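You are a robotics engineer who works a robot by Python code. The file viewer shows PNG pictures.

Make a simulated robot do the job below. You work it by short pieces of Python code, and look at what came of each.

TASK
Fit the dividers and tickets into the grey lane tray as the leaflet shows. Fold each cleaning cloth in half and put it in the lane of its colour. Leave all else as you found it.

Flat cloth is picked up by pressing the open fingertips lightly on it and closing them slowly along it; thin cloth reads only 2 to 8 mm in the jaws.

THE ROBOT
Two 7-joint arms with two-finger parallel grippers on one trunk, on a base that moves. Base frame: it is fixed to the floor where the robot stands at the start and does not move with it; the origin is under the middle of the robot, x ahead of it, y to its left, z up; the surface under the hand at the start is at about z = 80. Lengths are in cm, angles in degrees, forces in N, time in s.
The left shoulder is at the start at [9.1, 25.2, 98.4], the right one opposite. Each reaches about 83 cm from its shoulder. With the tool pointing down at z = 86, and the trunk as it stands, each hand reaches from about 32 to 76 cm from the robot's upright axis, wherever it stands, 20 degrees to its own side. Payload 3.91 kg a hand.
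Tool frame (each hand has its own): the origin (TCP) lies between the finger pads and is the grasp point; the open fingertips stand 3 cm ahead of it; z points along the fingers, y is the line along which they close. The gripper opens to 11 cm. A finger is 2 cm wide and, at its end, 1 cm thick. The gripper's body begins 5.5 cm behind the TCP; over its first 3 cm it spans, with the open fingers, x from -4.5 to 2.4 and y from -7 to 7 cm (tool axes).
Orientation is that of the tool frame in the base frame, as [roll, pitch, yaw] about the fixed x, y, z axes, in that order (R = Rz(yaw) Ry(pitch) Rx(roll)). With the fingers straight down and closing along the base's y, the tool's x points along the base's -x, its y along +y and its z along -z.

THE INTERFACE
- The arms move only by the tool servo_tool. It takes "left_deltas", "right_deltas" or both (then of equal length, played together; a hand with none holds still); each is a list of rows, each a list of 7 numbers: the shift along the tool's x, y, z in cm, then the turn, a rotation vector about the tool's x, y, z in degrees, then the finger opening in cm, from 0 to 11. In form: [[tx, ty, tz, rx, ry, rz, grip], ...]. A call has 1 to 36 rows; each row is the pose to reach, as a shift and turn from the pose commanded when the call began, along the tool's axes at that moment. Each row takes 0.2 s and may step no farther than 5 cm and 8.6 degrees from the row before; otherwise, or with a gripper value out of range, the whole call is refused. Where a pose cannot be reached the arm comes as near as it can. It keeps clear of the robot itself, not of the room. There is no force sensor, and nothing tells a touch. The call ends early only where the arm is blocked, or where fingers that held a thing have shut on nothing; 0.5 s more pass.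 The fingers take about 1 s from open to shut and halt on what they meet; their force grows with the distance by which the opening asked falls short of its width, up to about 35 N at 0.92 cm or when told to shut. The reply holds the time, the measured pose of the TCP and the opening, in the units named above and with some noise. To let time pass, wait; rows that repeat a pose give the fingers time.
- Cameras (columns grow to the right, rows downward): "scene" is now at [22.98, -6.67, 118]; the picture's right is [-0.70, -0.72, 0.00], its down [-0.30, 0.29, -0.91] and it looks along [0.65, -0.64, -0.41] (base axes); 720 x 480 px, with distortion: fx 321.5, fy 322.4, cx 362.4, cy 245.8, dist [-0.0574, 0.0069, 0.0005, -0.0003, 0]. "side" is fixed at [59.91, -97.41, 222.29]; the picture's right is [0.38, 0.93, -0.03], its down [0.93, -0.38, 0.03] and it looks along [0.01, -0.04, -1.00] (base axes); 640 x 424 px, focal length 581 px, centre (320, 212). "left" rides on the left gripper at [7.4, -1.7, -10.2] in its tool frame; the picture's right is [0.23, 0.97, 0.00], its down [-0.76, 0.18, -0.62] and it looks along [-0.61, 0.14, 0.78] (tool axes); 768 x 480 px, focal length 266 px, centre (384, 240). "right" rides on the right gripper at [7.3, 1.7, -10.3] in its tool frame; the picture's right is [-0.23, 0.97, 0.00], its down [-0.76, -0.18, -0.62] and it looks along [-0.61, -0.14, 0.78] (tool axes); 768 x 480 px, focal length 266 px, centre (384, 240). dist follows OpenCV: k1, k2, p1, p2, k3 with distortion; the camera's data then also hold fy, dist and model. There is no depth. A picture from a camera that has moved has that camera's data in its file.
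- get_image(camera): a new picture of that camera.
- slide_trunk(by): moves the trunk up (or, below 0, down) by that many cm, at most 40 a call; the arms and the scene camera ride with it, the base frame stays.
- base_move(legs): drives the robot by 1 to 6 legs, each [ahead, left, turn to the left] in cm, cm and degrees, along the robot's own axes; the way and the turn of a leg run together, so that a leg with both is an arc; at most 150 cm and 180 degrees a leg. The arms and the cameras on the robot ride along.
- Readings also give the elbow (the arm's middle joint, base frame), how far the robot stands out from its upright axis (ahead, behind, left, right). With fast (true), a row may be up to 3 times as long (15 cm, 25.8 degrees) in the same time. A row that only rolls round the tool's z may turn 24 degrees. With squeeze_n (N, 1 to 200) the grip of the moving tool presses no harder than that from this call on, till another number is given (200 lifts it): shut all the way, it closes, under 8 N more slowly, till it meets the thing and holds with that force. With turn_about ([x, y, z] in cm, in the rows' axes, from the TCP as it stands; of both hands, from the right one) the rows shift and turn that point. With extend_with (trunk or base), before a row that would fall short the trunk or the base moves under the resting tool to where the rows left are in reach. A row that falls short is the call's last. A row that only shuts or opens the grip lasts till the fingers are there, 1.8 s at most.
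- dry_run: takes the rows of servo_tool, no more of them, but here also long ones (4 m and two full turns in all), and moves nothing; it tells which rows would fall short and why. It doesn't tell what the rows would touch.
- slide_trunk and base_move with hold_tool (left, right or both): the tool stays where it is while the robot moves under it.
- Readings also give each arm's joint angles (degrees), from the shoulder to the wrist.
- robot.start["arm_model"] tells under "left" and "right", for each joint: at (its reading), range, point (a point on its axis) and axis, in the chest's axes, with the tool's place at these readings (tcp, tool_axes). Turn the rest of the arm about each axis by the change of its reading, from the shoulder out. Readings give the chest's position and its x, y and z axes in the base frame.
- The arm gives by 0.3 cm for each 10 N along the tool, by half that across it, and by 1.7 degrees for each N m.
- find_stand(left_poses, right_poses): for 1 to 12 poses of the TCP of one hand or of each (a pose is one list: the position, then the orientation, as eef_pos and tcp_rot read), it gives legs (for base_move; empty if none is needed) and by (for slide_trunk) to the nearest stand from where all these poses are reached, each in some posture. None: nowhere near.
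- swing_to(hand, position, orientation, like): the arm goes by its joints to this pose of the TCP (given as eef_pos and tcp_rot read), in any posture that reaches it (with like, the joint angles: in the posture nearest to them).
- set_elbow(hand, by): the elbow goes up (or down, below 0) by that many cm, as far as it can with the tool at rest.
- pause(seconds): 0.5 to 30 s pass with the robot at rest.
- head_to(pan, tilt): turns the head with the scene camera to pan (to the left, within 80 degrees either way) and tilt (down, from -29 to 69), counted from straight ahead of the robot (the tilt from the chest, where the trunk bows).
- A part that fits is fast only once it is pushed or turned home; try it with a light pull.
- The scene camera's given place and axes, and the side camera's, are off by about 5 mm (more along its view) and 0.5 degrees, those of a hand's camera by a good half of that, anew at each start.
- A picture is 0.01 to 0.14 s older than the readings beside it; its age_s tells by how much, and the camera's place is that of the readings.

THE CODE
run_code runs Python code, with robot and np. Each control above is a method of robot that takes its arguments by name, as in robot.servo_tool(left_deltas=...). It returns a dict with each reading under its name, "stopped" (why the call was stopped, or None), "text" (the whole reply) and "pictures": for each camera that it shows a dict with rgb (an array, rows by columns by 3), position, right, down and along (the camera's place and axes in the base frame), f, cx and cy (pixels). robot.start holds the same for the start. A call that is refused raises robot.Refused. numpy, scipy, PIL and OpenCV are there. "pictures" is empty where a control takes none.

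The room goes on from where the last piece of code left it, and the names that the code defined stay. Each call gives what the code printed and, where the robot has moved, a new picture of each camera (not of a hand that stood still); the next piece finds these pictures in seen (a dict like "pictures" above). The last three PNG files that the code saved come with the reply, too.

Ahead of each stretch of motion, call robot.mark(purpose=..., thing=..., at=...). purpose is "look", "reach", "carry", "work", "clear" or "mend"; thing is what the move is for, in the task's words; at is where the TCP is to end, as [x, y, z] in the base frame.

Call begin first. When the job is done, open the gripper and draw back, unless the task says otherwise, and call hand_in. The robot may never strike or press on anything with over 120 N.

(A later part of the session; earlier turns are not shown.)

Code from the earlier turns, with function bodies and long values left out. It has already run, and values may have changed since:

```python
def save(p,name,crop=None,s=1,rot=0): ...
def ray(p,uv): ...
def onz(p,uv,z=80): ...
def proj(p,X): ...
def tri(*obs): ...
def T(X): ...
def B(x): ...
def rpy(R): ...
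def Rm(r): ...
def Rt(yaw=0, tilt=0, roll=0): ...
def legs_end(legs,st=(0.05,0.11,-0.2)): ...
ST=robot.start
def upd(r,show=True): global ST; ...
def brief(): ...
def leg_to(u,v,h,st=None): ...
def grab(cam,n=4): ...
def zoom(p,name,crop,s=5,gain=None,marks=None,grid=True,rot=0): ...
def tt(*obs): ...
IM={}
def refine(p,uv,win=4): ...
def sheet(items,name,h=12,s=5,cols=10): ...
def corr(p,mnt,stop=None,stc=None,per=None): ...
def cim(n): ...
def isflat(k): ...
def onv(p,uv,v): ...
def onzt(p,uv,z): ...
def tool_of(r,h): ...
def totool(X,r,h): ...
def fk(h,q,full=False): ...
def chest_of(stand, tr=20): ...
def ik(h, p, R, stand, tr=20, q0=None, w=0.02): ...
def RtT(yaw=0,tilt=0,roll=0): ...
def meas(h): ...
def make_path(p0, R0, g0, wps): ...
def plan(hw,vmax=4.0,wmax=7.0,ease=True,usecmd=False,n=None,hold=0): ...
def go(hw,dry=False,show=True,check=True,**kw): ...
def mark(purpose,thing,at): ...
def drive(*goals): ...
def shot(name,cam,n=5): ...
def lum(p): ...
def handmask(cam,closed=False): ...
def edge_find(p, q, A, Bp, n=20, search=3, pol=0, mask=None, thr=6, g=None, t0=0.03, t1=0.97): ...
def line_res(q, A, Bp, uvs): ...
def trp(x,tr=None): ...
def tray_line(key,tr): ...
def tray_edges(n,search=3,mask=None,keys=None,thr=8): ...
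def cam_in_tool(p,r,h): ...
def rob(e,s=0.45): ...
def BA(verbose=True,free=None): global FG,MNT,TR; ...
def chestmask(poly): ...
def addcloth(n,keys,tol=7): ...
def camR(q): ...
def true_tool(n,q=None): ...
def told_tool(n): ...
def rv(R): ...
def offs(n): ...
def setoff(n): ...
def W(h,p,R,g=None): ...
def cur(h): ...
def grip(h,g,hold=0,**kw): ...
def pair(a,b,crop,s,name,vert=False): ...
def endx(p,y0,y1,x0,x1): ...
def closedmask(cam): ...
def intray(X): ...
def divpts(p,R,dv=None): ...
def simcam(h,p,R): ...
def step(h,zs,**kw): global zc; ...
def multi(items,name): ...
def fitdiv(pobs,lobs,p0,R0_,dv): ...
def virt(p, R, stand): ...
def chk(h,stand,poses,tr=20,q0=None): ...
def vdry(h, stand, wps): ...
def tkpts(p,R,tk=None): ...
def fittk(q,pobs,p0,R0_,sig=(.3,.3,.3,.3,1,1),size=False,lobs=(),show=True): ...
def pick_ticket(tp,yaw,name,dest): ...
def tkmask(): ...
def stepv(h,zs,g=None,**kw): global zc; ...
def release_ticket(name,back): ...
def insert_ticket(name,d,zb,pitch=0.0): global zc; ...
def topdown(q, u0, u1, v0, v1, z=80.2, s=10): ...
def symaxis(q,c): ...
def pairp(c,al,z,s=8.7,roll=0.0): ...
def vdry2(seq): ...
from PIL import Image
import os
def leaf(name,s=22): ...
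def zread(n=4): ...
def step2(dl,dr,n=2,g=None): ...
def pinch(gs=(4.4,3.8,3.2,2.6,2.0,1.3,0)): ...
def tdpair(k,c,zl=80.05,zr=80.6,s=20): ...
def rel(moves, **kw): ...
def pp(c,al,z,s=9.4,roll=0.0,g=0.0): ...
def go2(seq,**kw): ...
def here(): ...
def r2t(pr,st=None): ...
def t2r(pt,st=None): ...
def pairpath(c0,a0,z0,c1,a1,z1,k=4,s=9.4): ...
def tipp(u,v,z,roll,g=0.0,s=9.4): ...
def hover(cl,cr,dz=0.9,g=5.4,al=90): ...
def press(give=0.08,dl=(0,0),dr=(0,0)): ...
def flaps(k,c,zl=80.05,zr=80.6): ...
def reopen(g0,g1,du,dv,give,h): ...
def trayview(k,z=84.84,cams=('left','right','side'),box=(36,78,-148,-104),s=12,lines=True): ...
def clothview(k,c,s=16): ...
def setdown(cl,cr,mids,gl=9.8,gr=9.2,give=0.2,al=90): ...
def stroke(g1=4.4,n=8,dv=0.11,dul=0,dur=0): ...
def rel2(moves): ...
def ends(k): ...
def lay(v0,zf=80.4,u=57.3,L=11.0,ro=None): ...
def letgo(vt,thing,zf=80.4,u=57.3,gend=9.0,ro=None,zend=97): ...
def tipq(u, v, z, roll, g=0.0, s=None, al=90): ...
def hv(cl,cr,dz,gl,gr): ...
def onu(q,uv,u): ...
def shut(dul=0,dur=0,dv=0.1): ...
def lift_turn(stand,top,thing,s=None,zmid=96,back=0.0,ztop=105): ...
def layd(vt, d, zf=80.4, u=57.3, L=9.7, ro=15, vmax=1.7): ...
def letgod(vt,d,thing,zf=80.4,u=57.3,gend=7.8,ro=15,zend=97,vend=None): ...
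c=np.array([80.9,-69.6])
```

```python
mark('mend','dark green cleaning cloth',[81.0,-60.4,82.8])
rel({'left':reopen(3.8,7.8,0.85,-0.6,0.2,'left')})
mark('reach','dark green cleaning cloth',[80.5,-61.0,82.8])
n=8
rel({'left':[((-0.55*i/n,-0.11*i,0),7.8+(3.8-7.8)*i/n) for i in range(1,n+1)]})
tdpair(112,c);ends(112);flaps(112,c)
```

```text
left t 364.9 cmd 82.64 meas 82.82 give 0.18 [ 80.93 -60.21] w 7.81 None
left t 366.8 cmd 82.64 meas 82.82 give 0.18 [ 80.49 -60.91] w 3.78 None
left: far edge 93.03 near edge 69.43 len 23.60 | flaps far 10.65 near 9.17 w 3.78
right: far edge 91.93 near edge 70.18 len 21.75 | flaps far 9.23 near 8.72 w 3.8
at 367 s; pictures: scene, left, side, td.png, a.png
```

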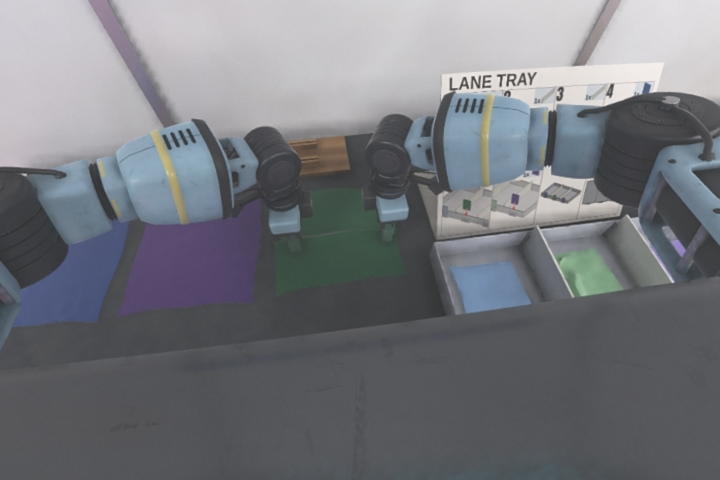

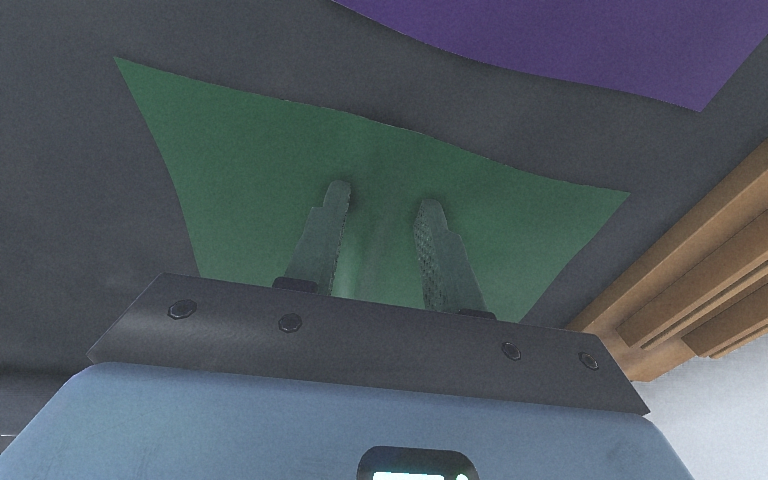

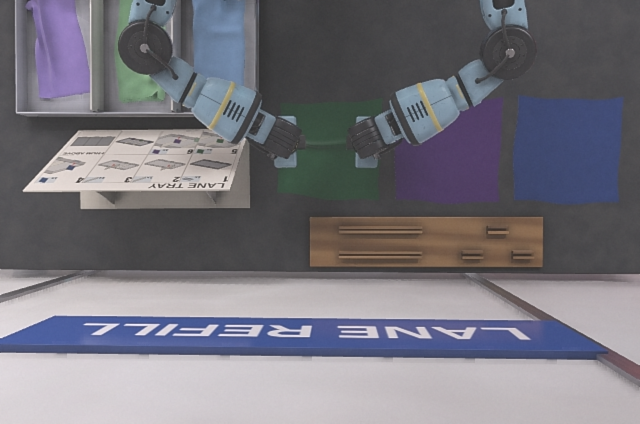

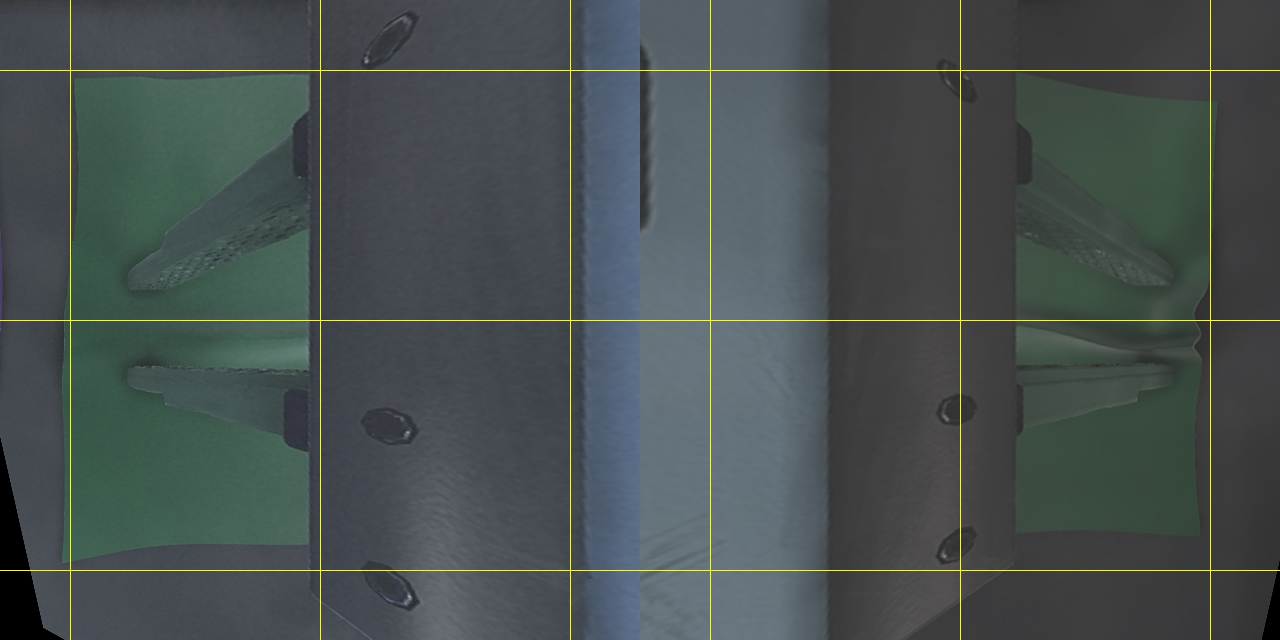

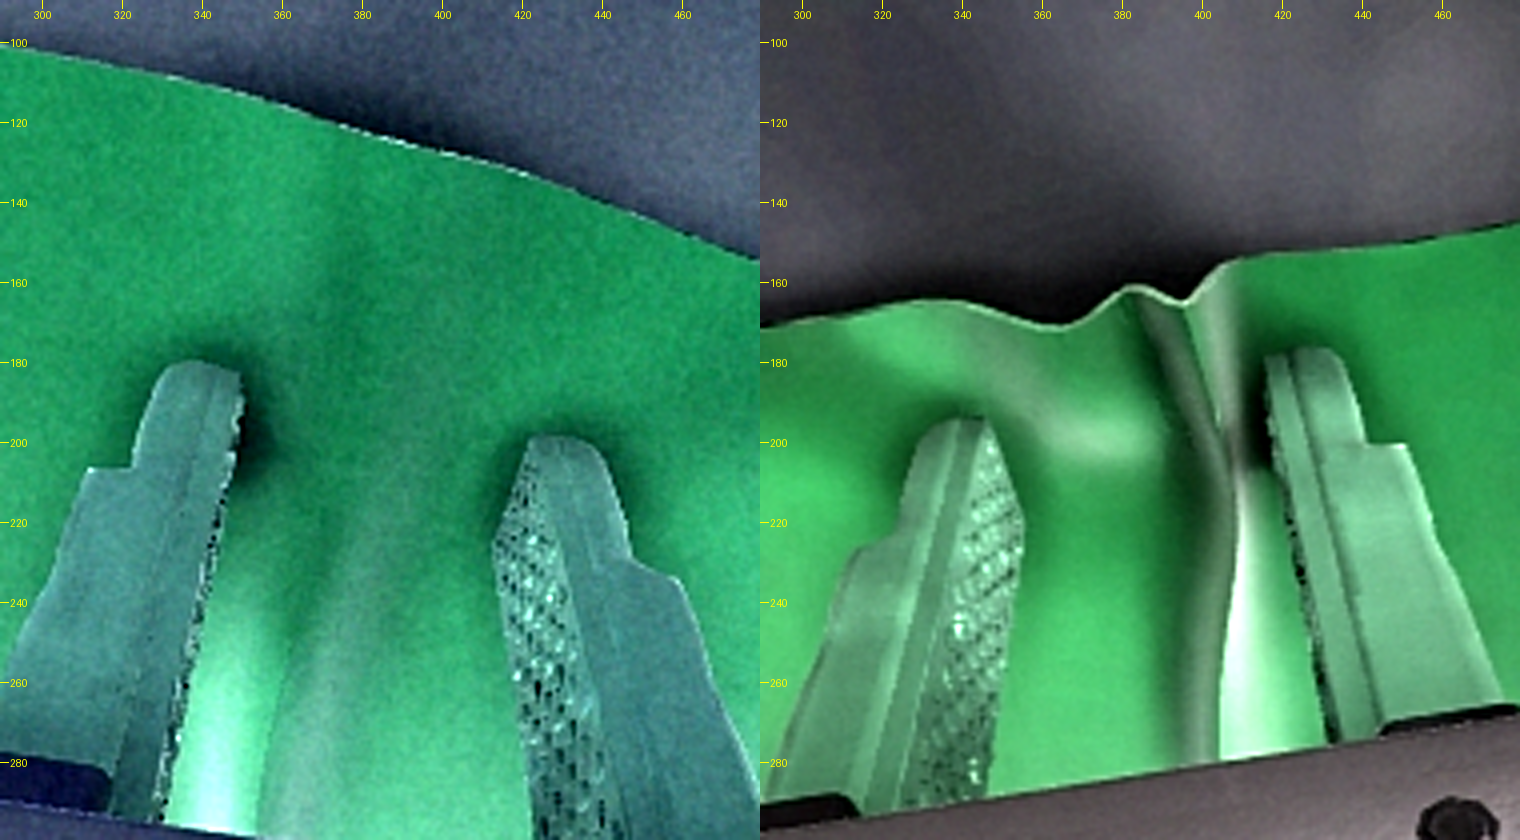

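```python
mark('mend','dark green cleaning cloth',[81.05,-59.9,82.6])
rel({'left':reopen(3.8,7.8,0.6,1.0,0.42,'left')})
for h in ('left','right'):
    print(h,np.degrees(meas(h)[1][:2,2]).round(2),np.round(meas(h)[0],2))
tdpair(113,c);ends(113);flaps(113,c)
```

```text
left t 368.9 cmd 82.42 meas 82.82 give 0.40 [ 81.02 -60.03] w 7.77 None
left [-0.   0.1] [ 81.02 -60.03  82.82]
right [-0.1  0.3] [ 80.78 -79.38  83.55]
left: far edge 92.98 near edge 69.28 len 23.70 | flaps far 8.07 near 7.86 w 7.77
right: far edge 91.88 near edge 70.18 len 21.70 | flaps far 9.20 near 8.70 w 3.8
at 369 s; pictures: scene, left, side, td.png, a.png
```

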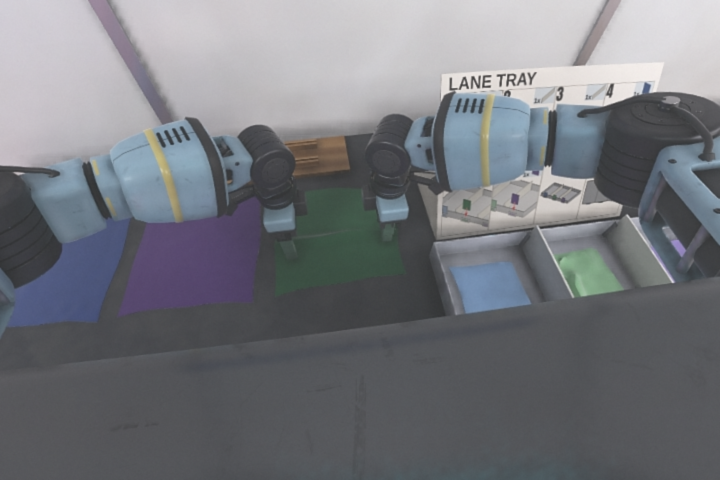

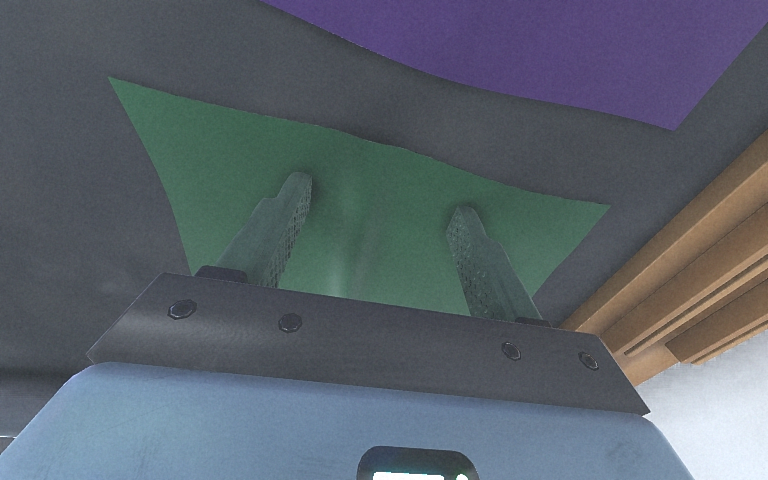

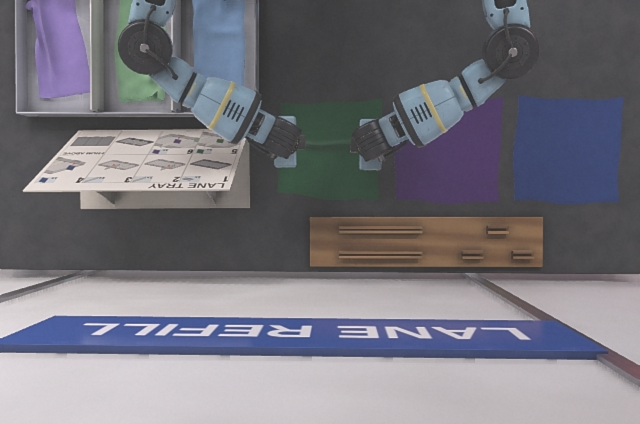

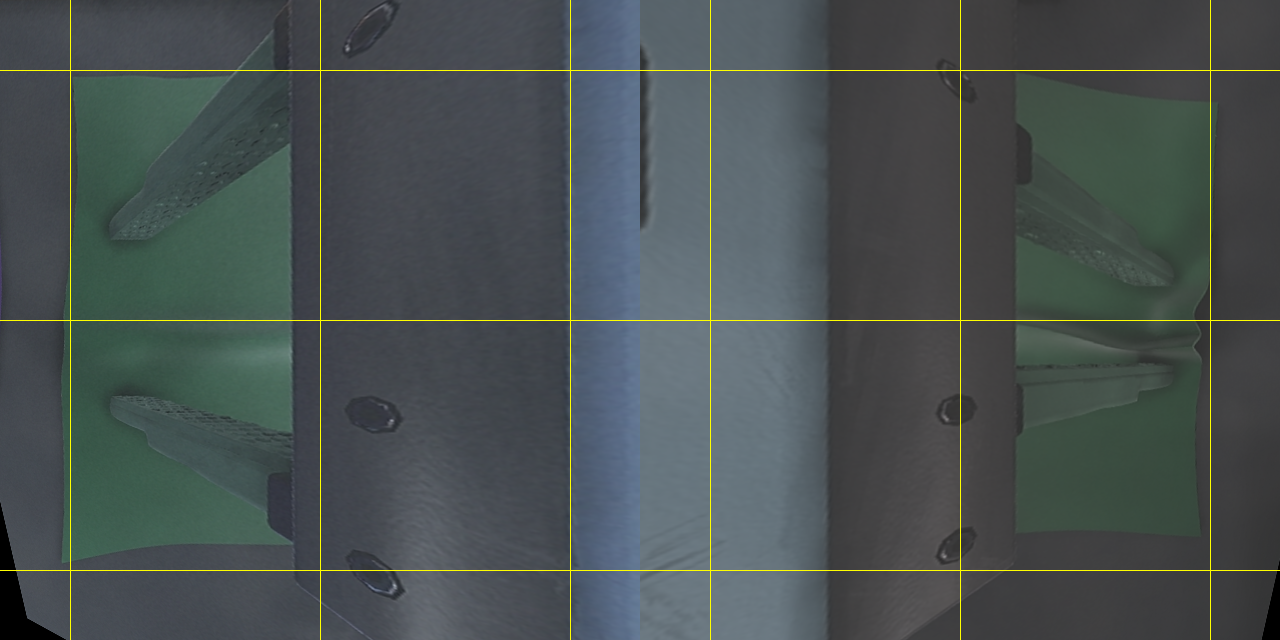

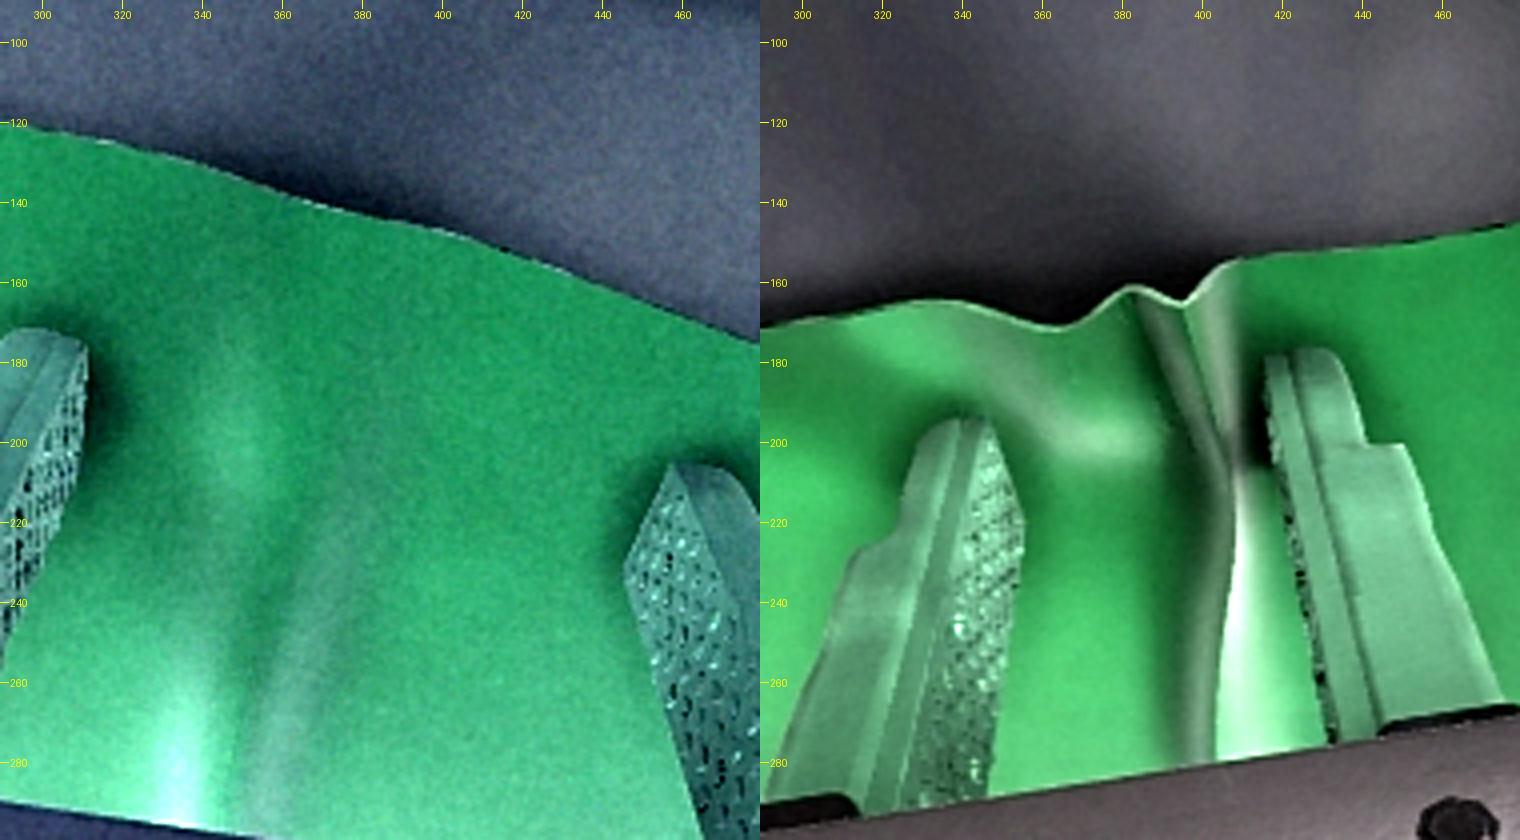

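```python
mark('reach','dark green cleaning cloth',[81.0,-60.6,82.8])
n=7
rel({'left':[((0,-0.11*i,0),7.8+(5.3-7.8)*i/n) for i in range(1,n+1)]})
tdpair(114,c);ends(114);flaps(114,c)
```

```text
left t 370.4 cmd 82.42 meas 82.80 give 0.38 [ 81.02 -60.52] w 5.35 None
left: far edge 92.73 near edge 69.83 len 22.90 | flaps far 9.03 near 8.52 w 5.35
right: far edge 91.88 near edge 70.12 len 21.75 | flaps far 9.21 near 8.76 w 3.78
at 370 s; pictures: scene, left, side, td.png, a.png
```

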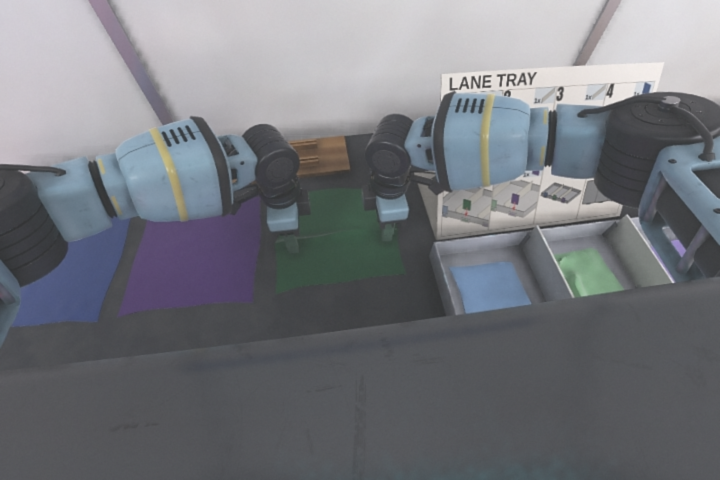

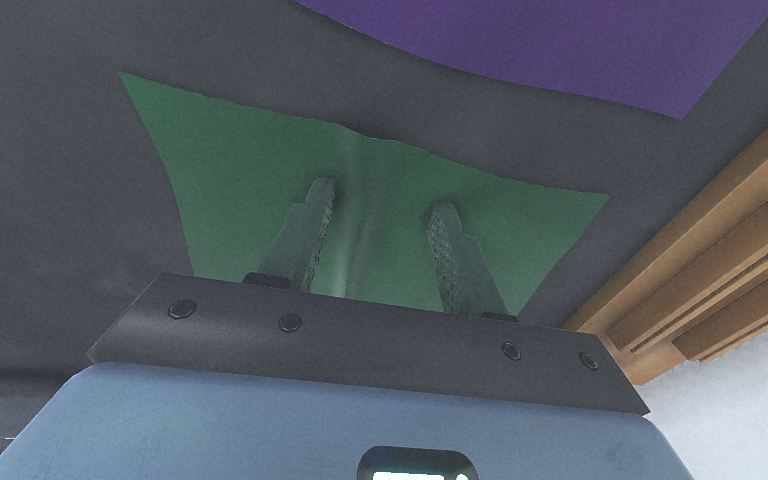

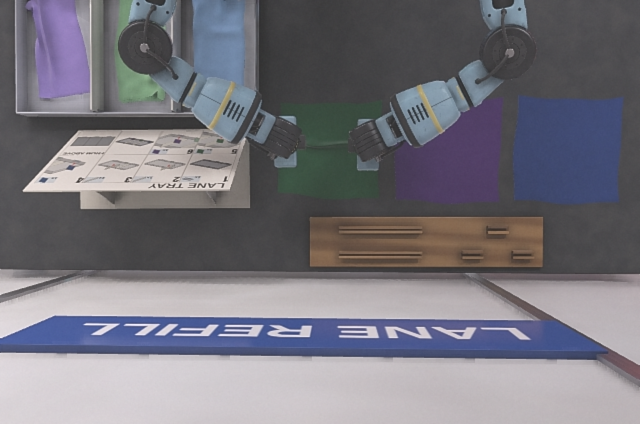

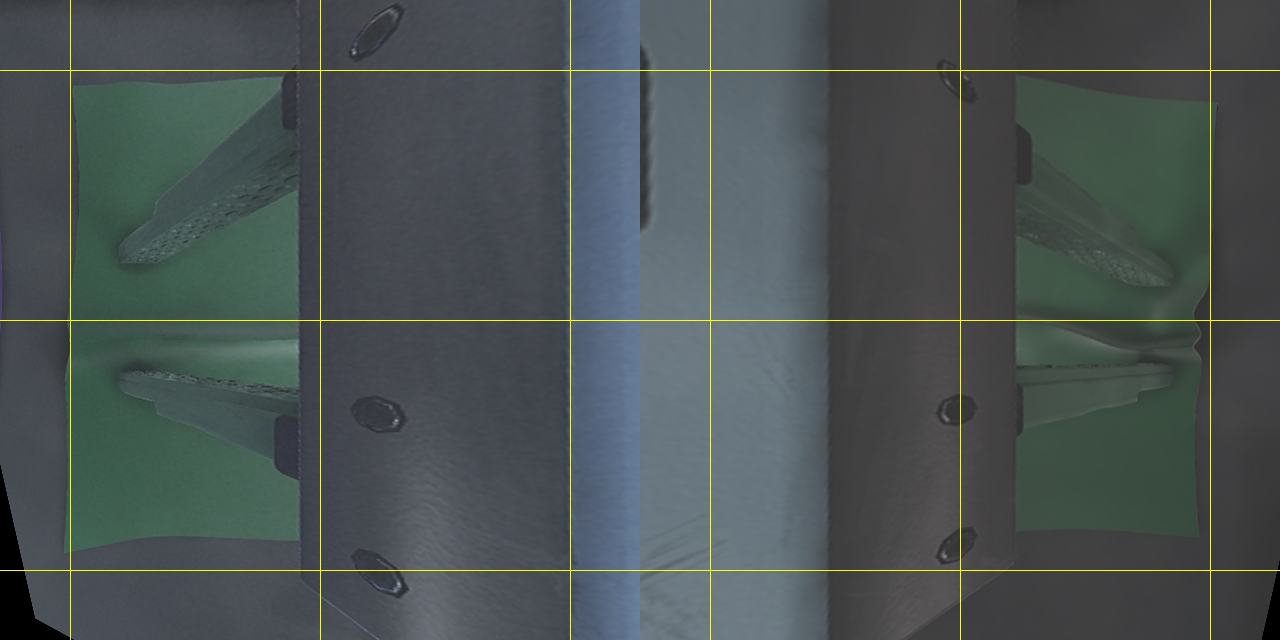

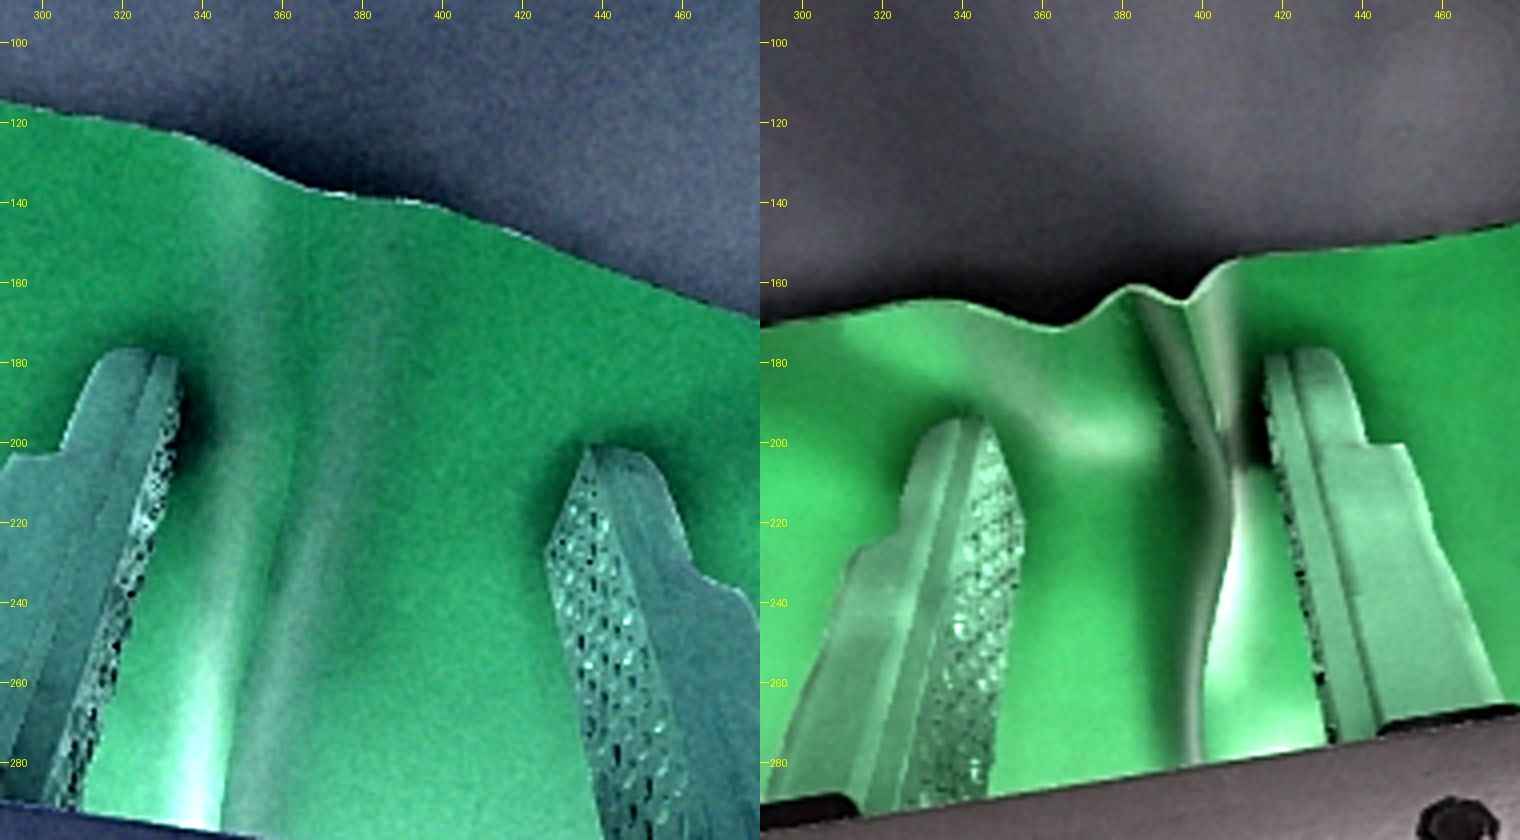

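```python
n=5
rel({'left':[((0.11*i,0,0),5.3+(3.5-5.3)*i/n) for i in range(1,n+1)]})
tdpair(115,c);ends(115);flaps(115,c)
```

```text
left t 371.6 cmd 82.42 meas 82.79 give 0.37 [ 81.41 -60.76] w 3.49 None
left: far edge 92.73 near edge 70.53 len 22.20 | flaps far 9.57 near 9.14 w 3.49
right: far edge 91.88 near edge 70.12 len 21.75 | flaps far 9.22 near 8.75 w 3.78
at 372 s; pictures: scene, left, side, td.png, a.png
```

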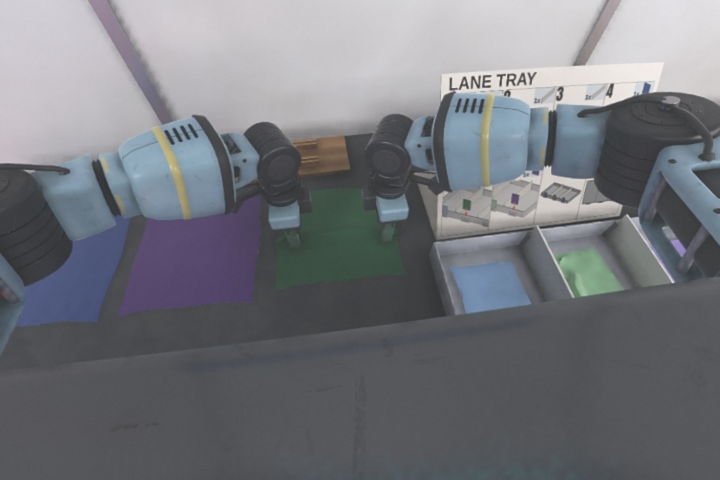

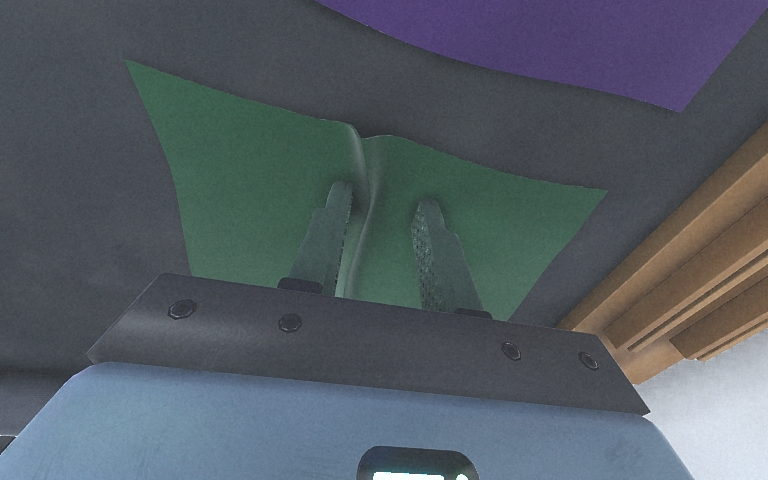

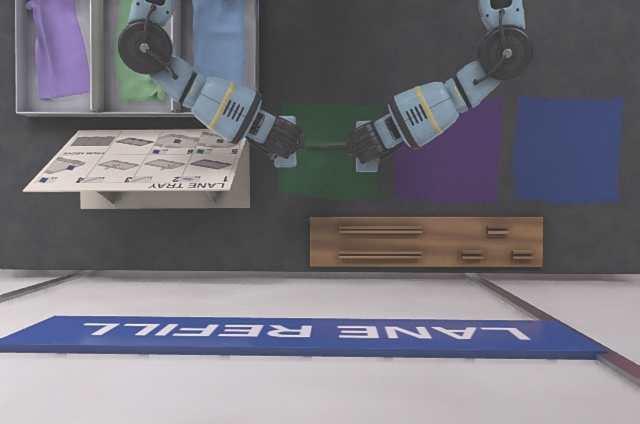

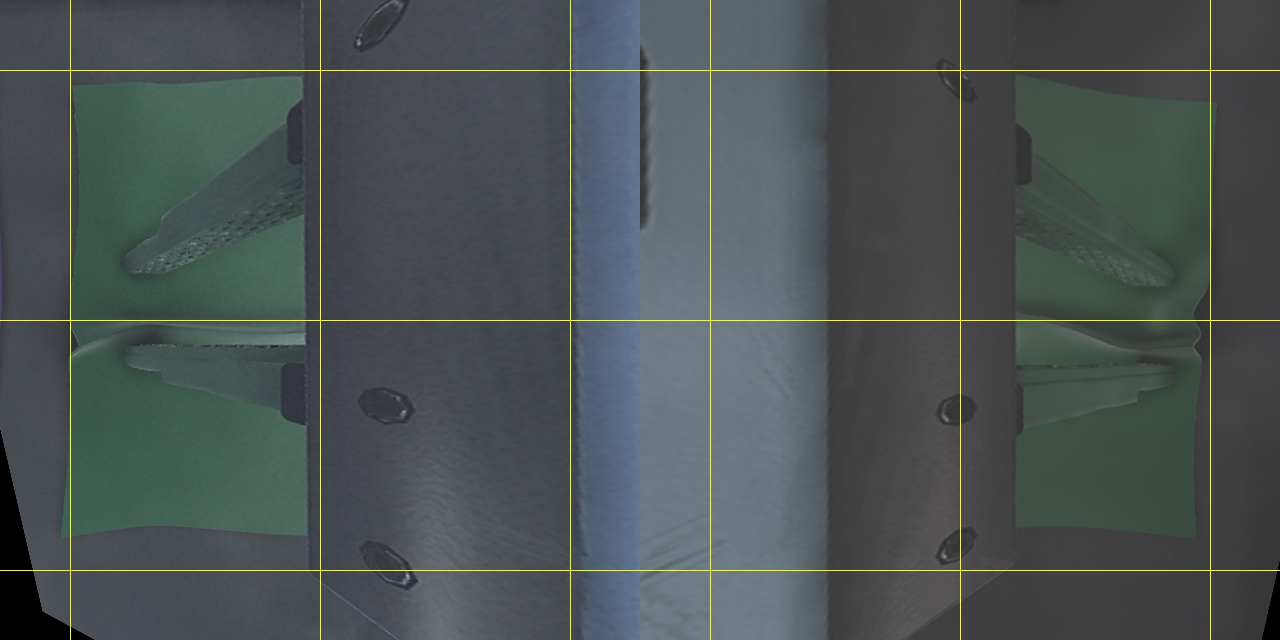

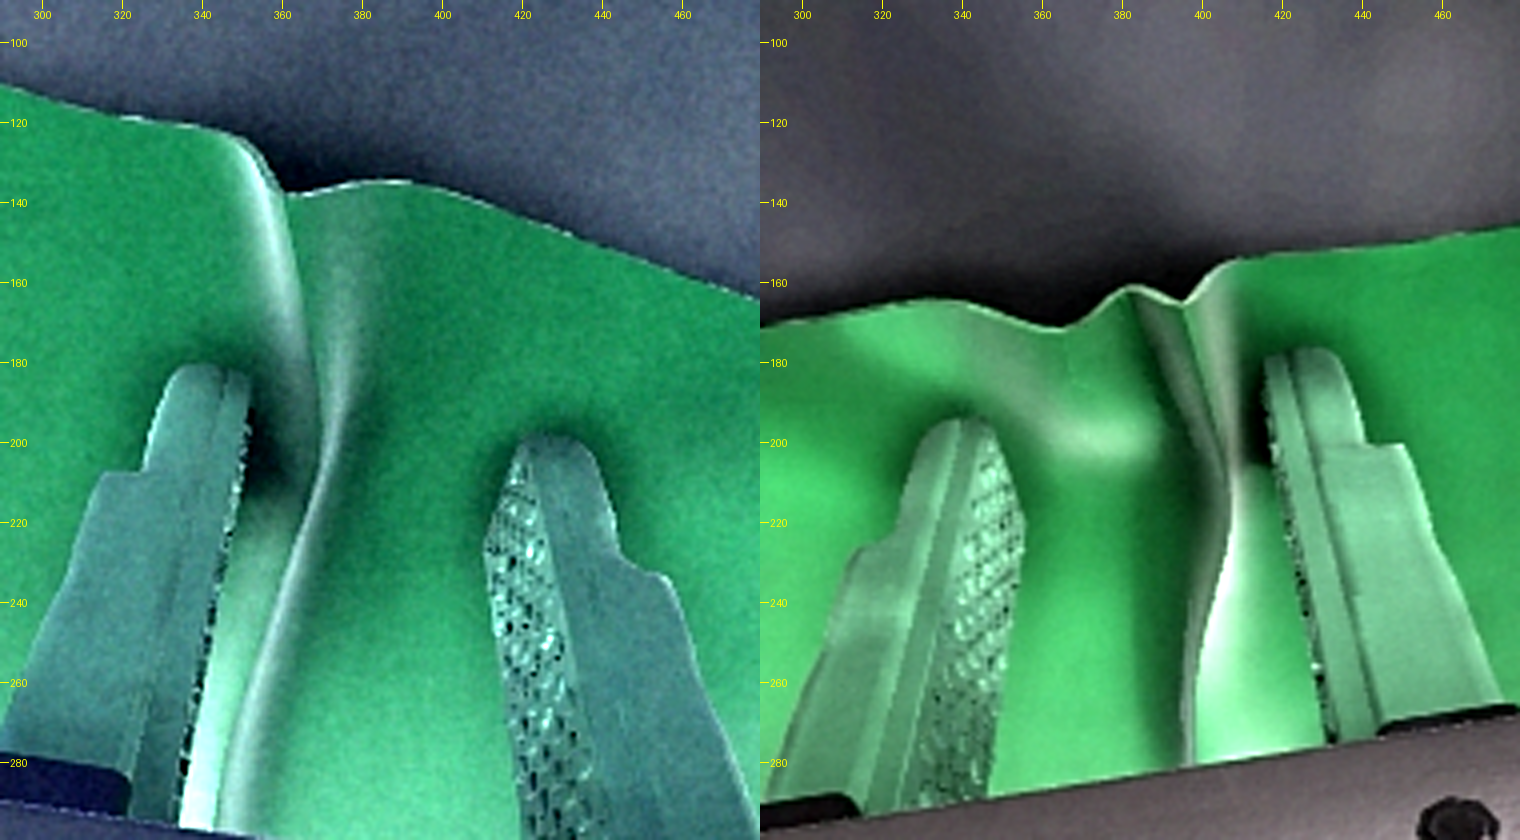

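```python
mark('reach','dark green cleaning cloth',[82.2,-70,83])
shut(1.2,1.0,dv=0.02)
tdpair(116,c);ends(116);flaps(116,c)
```

```text
left t 373.0 cmd 82.42 meas 82.78 give 0.36 [ 82.51 -61.06] w 0.71 None
right t 373.0 cmd 83.35 meas 83.59 give 0.24 [ 81.59 -79.23] w 0.32 None
left: far edge 92.98 near edge 73.03 len 19.95 | flaps far 10.11 near 9.13 w 0.71
right: far edge 90.23 near edge 72.18 len 18.05 | flaps far 8.47 near 9.26 w 0.32
at 373 s; pictures: scene, right, left, side, td.png, a.png
```

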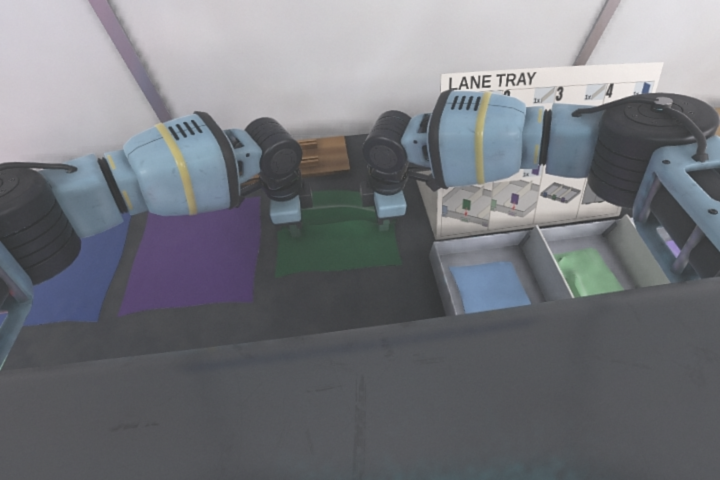

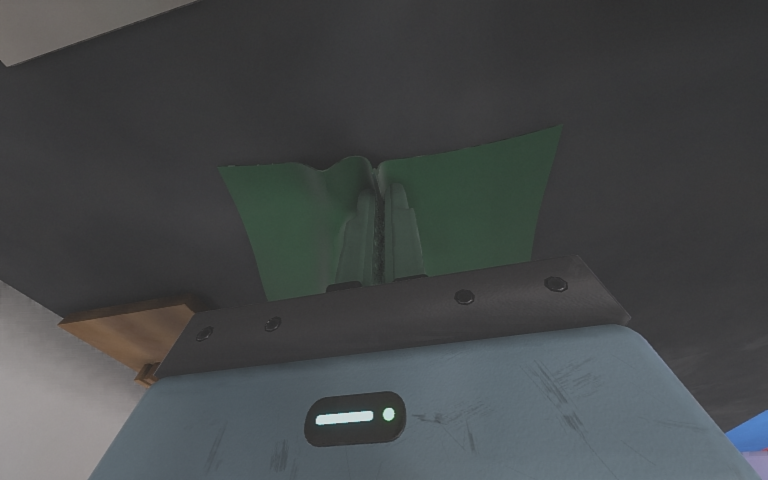

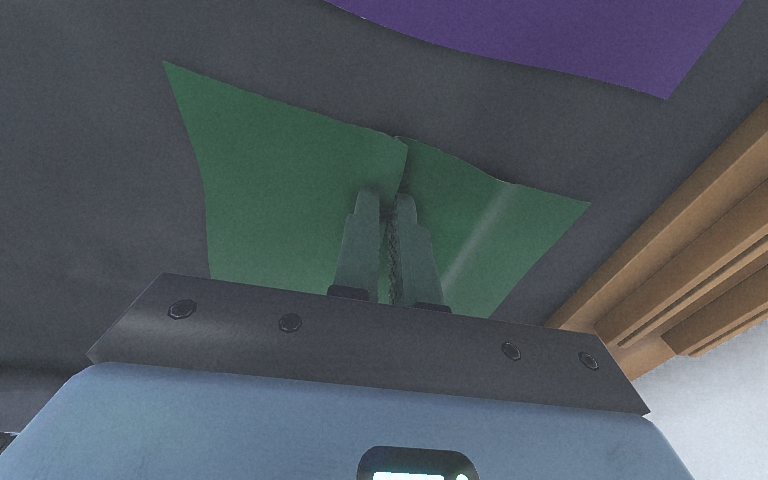

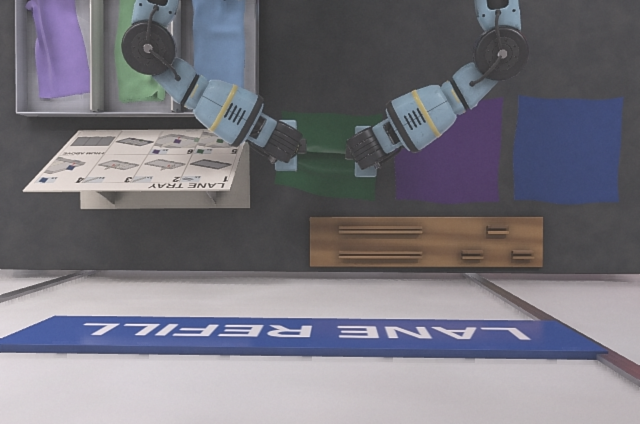

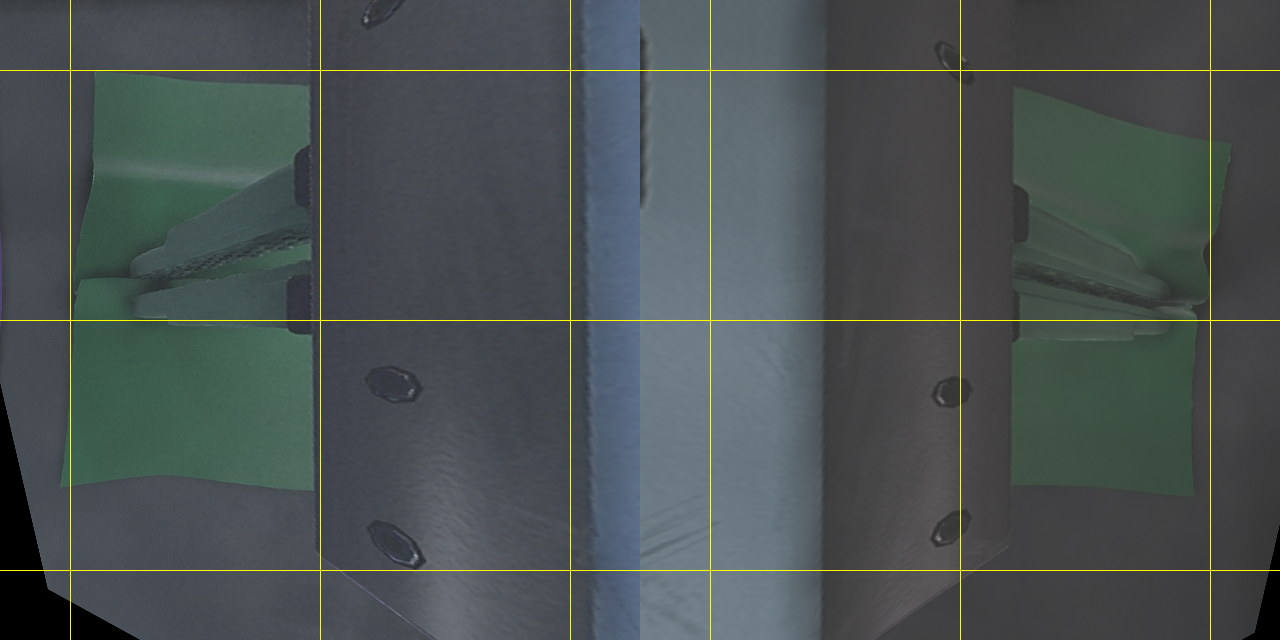

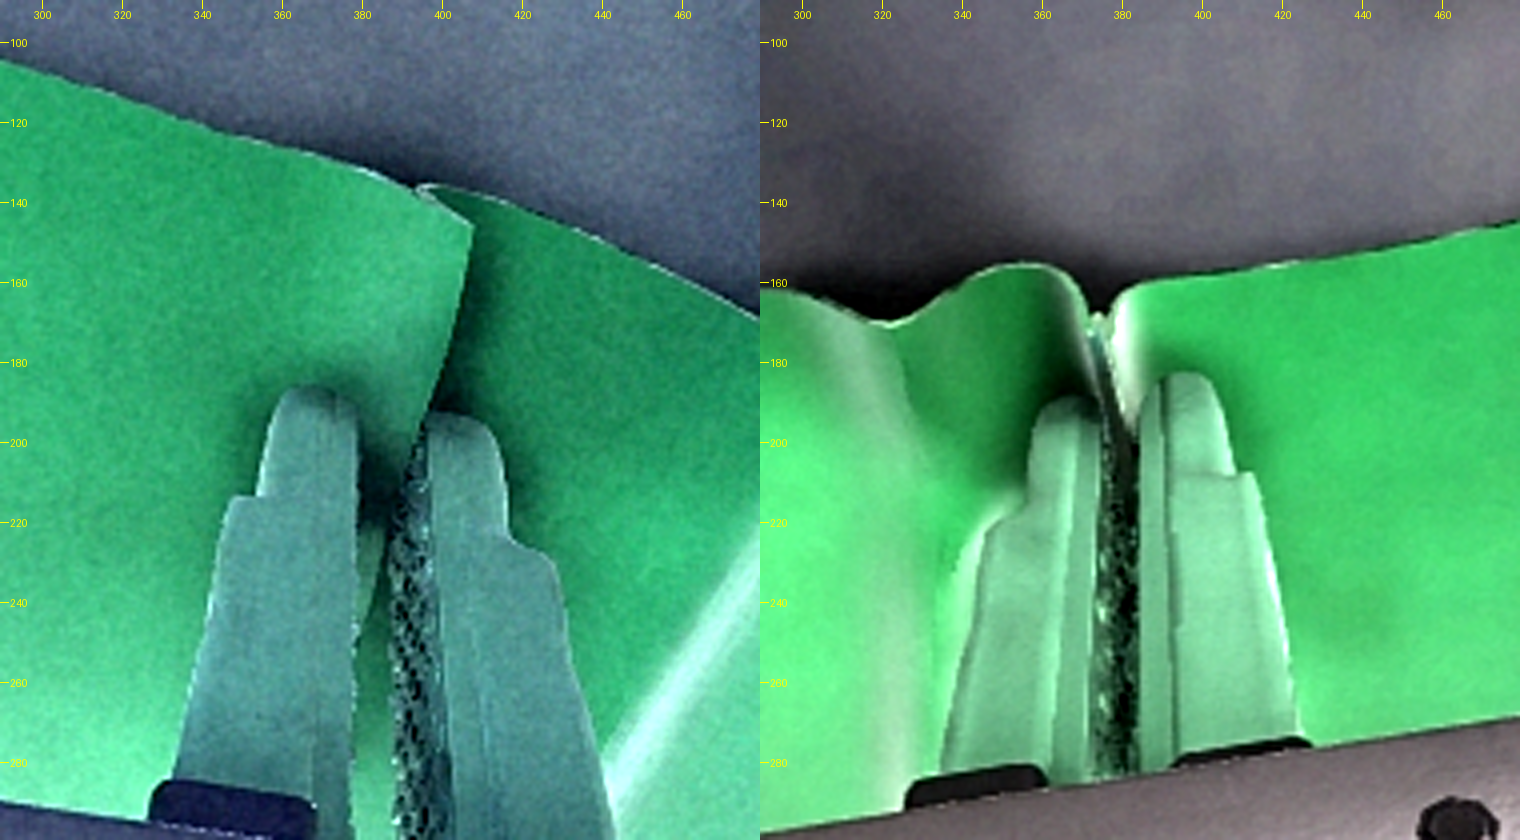

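```python
stand=(25,-88.5,-45);top=(57.3,-108.5)
s_=lift_turn(stand,top,'dark green cleaning cloth',s=9.35,zmid=96,back=2.0,ztop=105)
if s_: SP=s_
print(ST['left_width'],ST['right_width'])
shot('L117','left',4);shot('R117','right',4);shot('C117','scene',4)
zoom(IM['L117'][0],'/tmp/a.png',(290,60,480,300),4,'auto');zoom(IM['R117'][0],'/tmp/b.png',(290,60,480,300),4,'auto')
Image.fromarray(np.hstack([np.array(Image.open('/tmp/a.png')),np.array(Image.open('/tmp/b.png'))])).save('/tmp/a.png');os.remove('/tmp/b.png')
```

```text
19 every row is in reach
t 377.1 stopped None base uvh [ 28.66 -68.45  -0.1 ] chest [ 31.72 -68.58 119.27] out [50.0, 28.0, 51.0, 34.0] trunk [-44.3, 7.1]
  left [ 72.46 -53.05 104.48] z [ 0.   -0.01 -1.  ] y [ 0.71 -0.71  0.01] w 0.21 q [117.2, 39.9, -88.1, 113.3, 96.2, -93.0, -61.4] elb [ 60.93 -24.36 121.3 ]
  right [ 59.12 -66.45 105.01] z [ 0. -0. -1.] y [-0.71  0.71 -0.01] w 0.32 q [127.8, 9.5, -93.5, 118.8, 103.6, -82.0, 62.8] elb [ 65.58 -96.4  127.7 ]
   left 19 rows; err [ 0.18  0.17 -0.32] [-0.35 -0.07  0.  ]
   right 19 rows; err [ 0.09 -0.03 -0.37] [-0.14 -0.28 -0.  ]
0.21 0.32
at 379 s; pictures: scene, right, left, side, a.png
```

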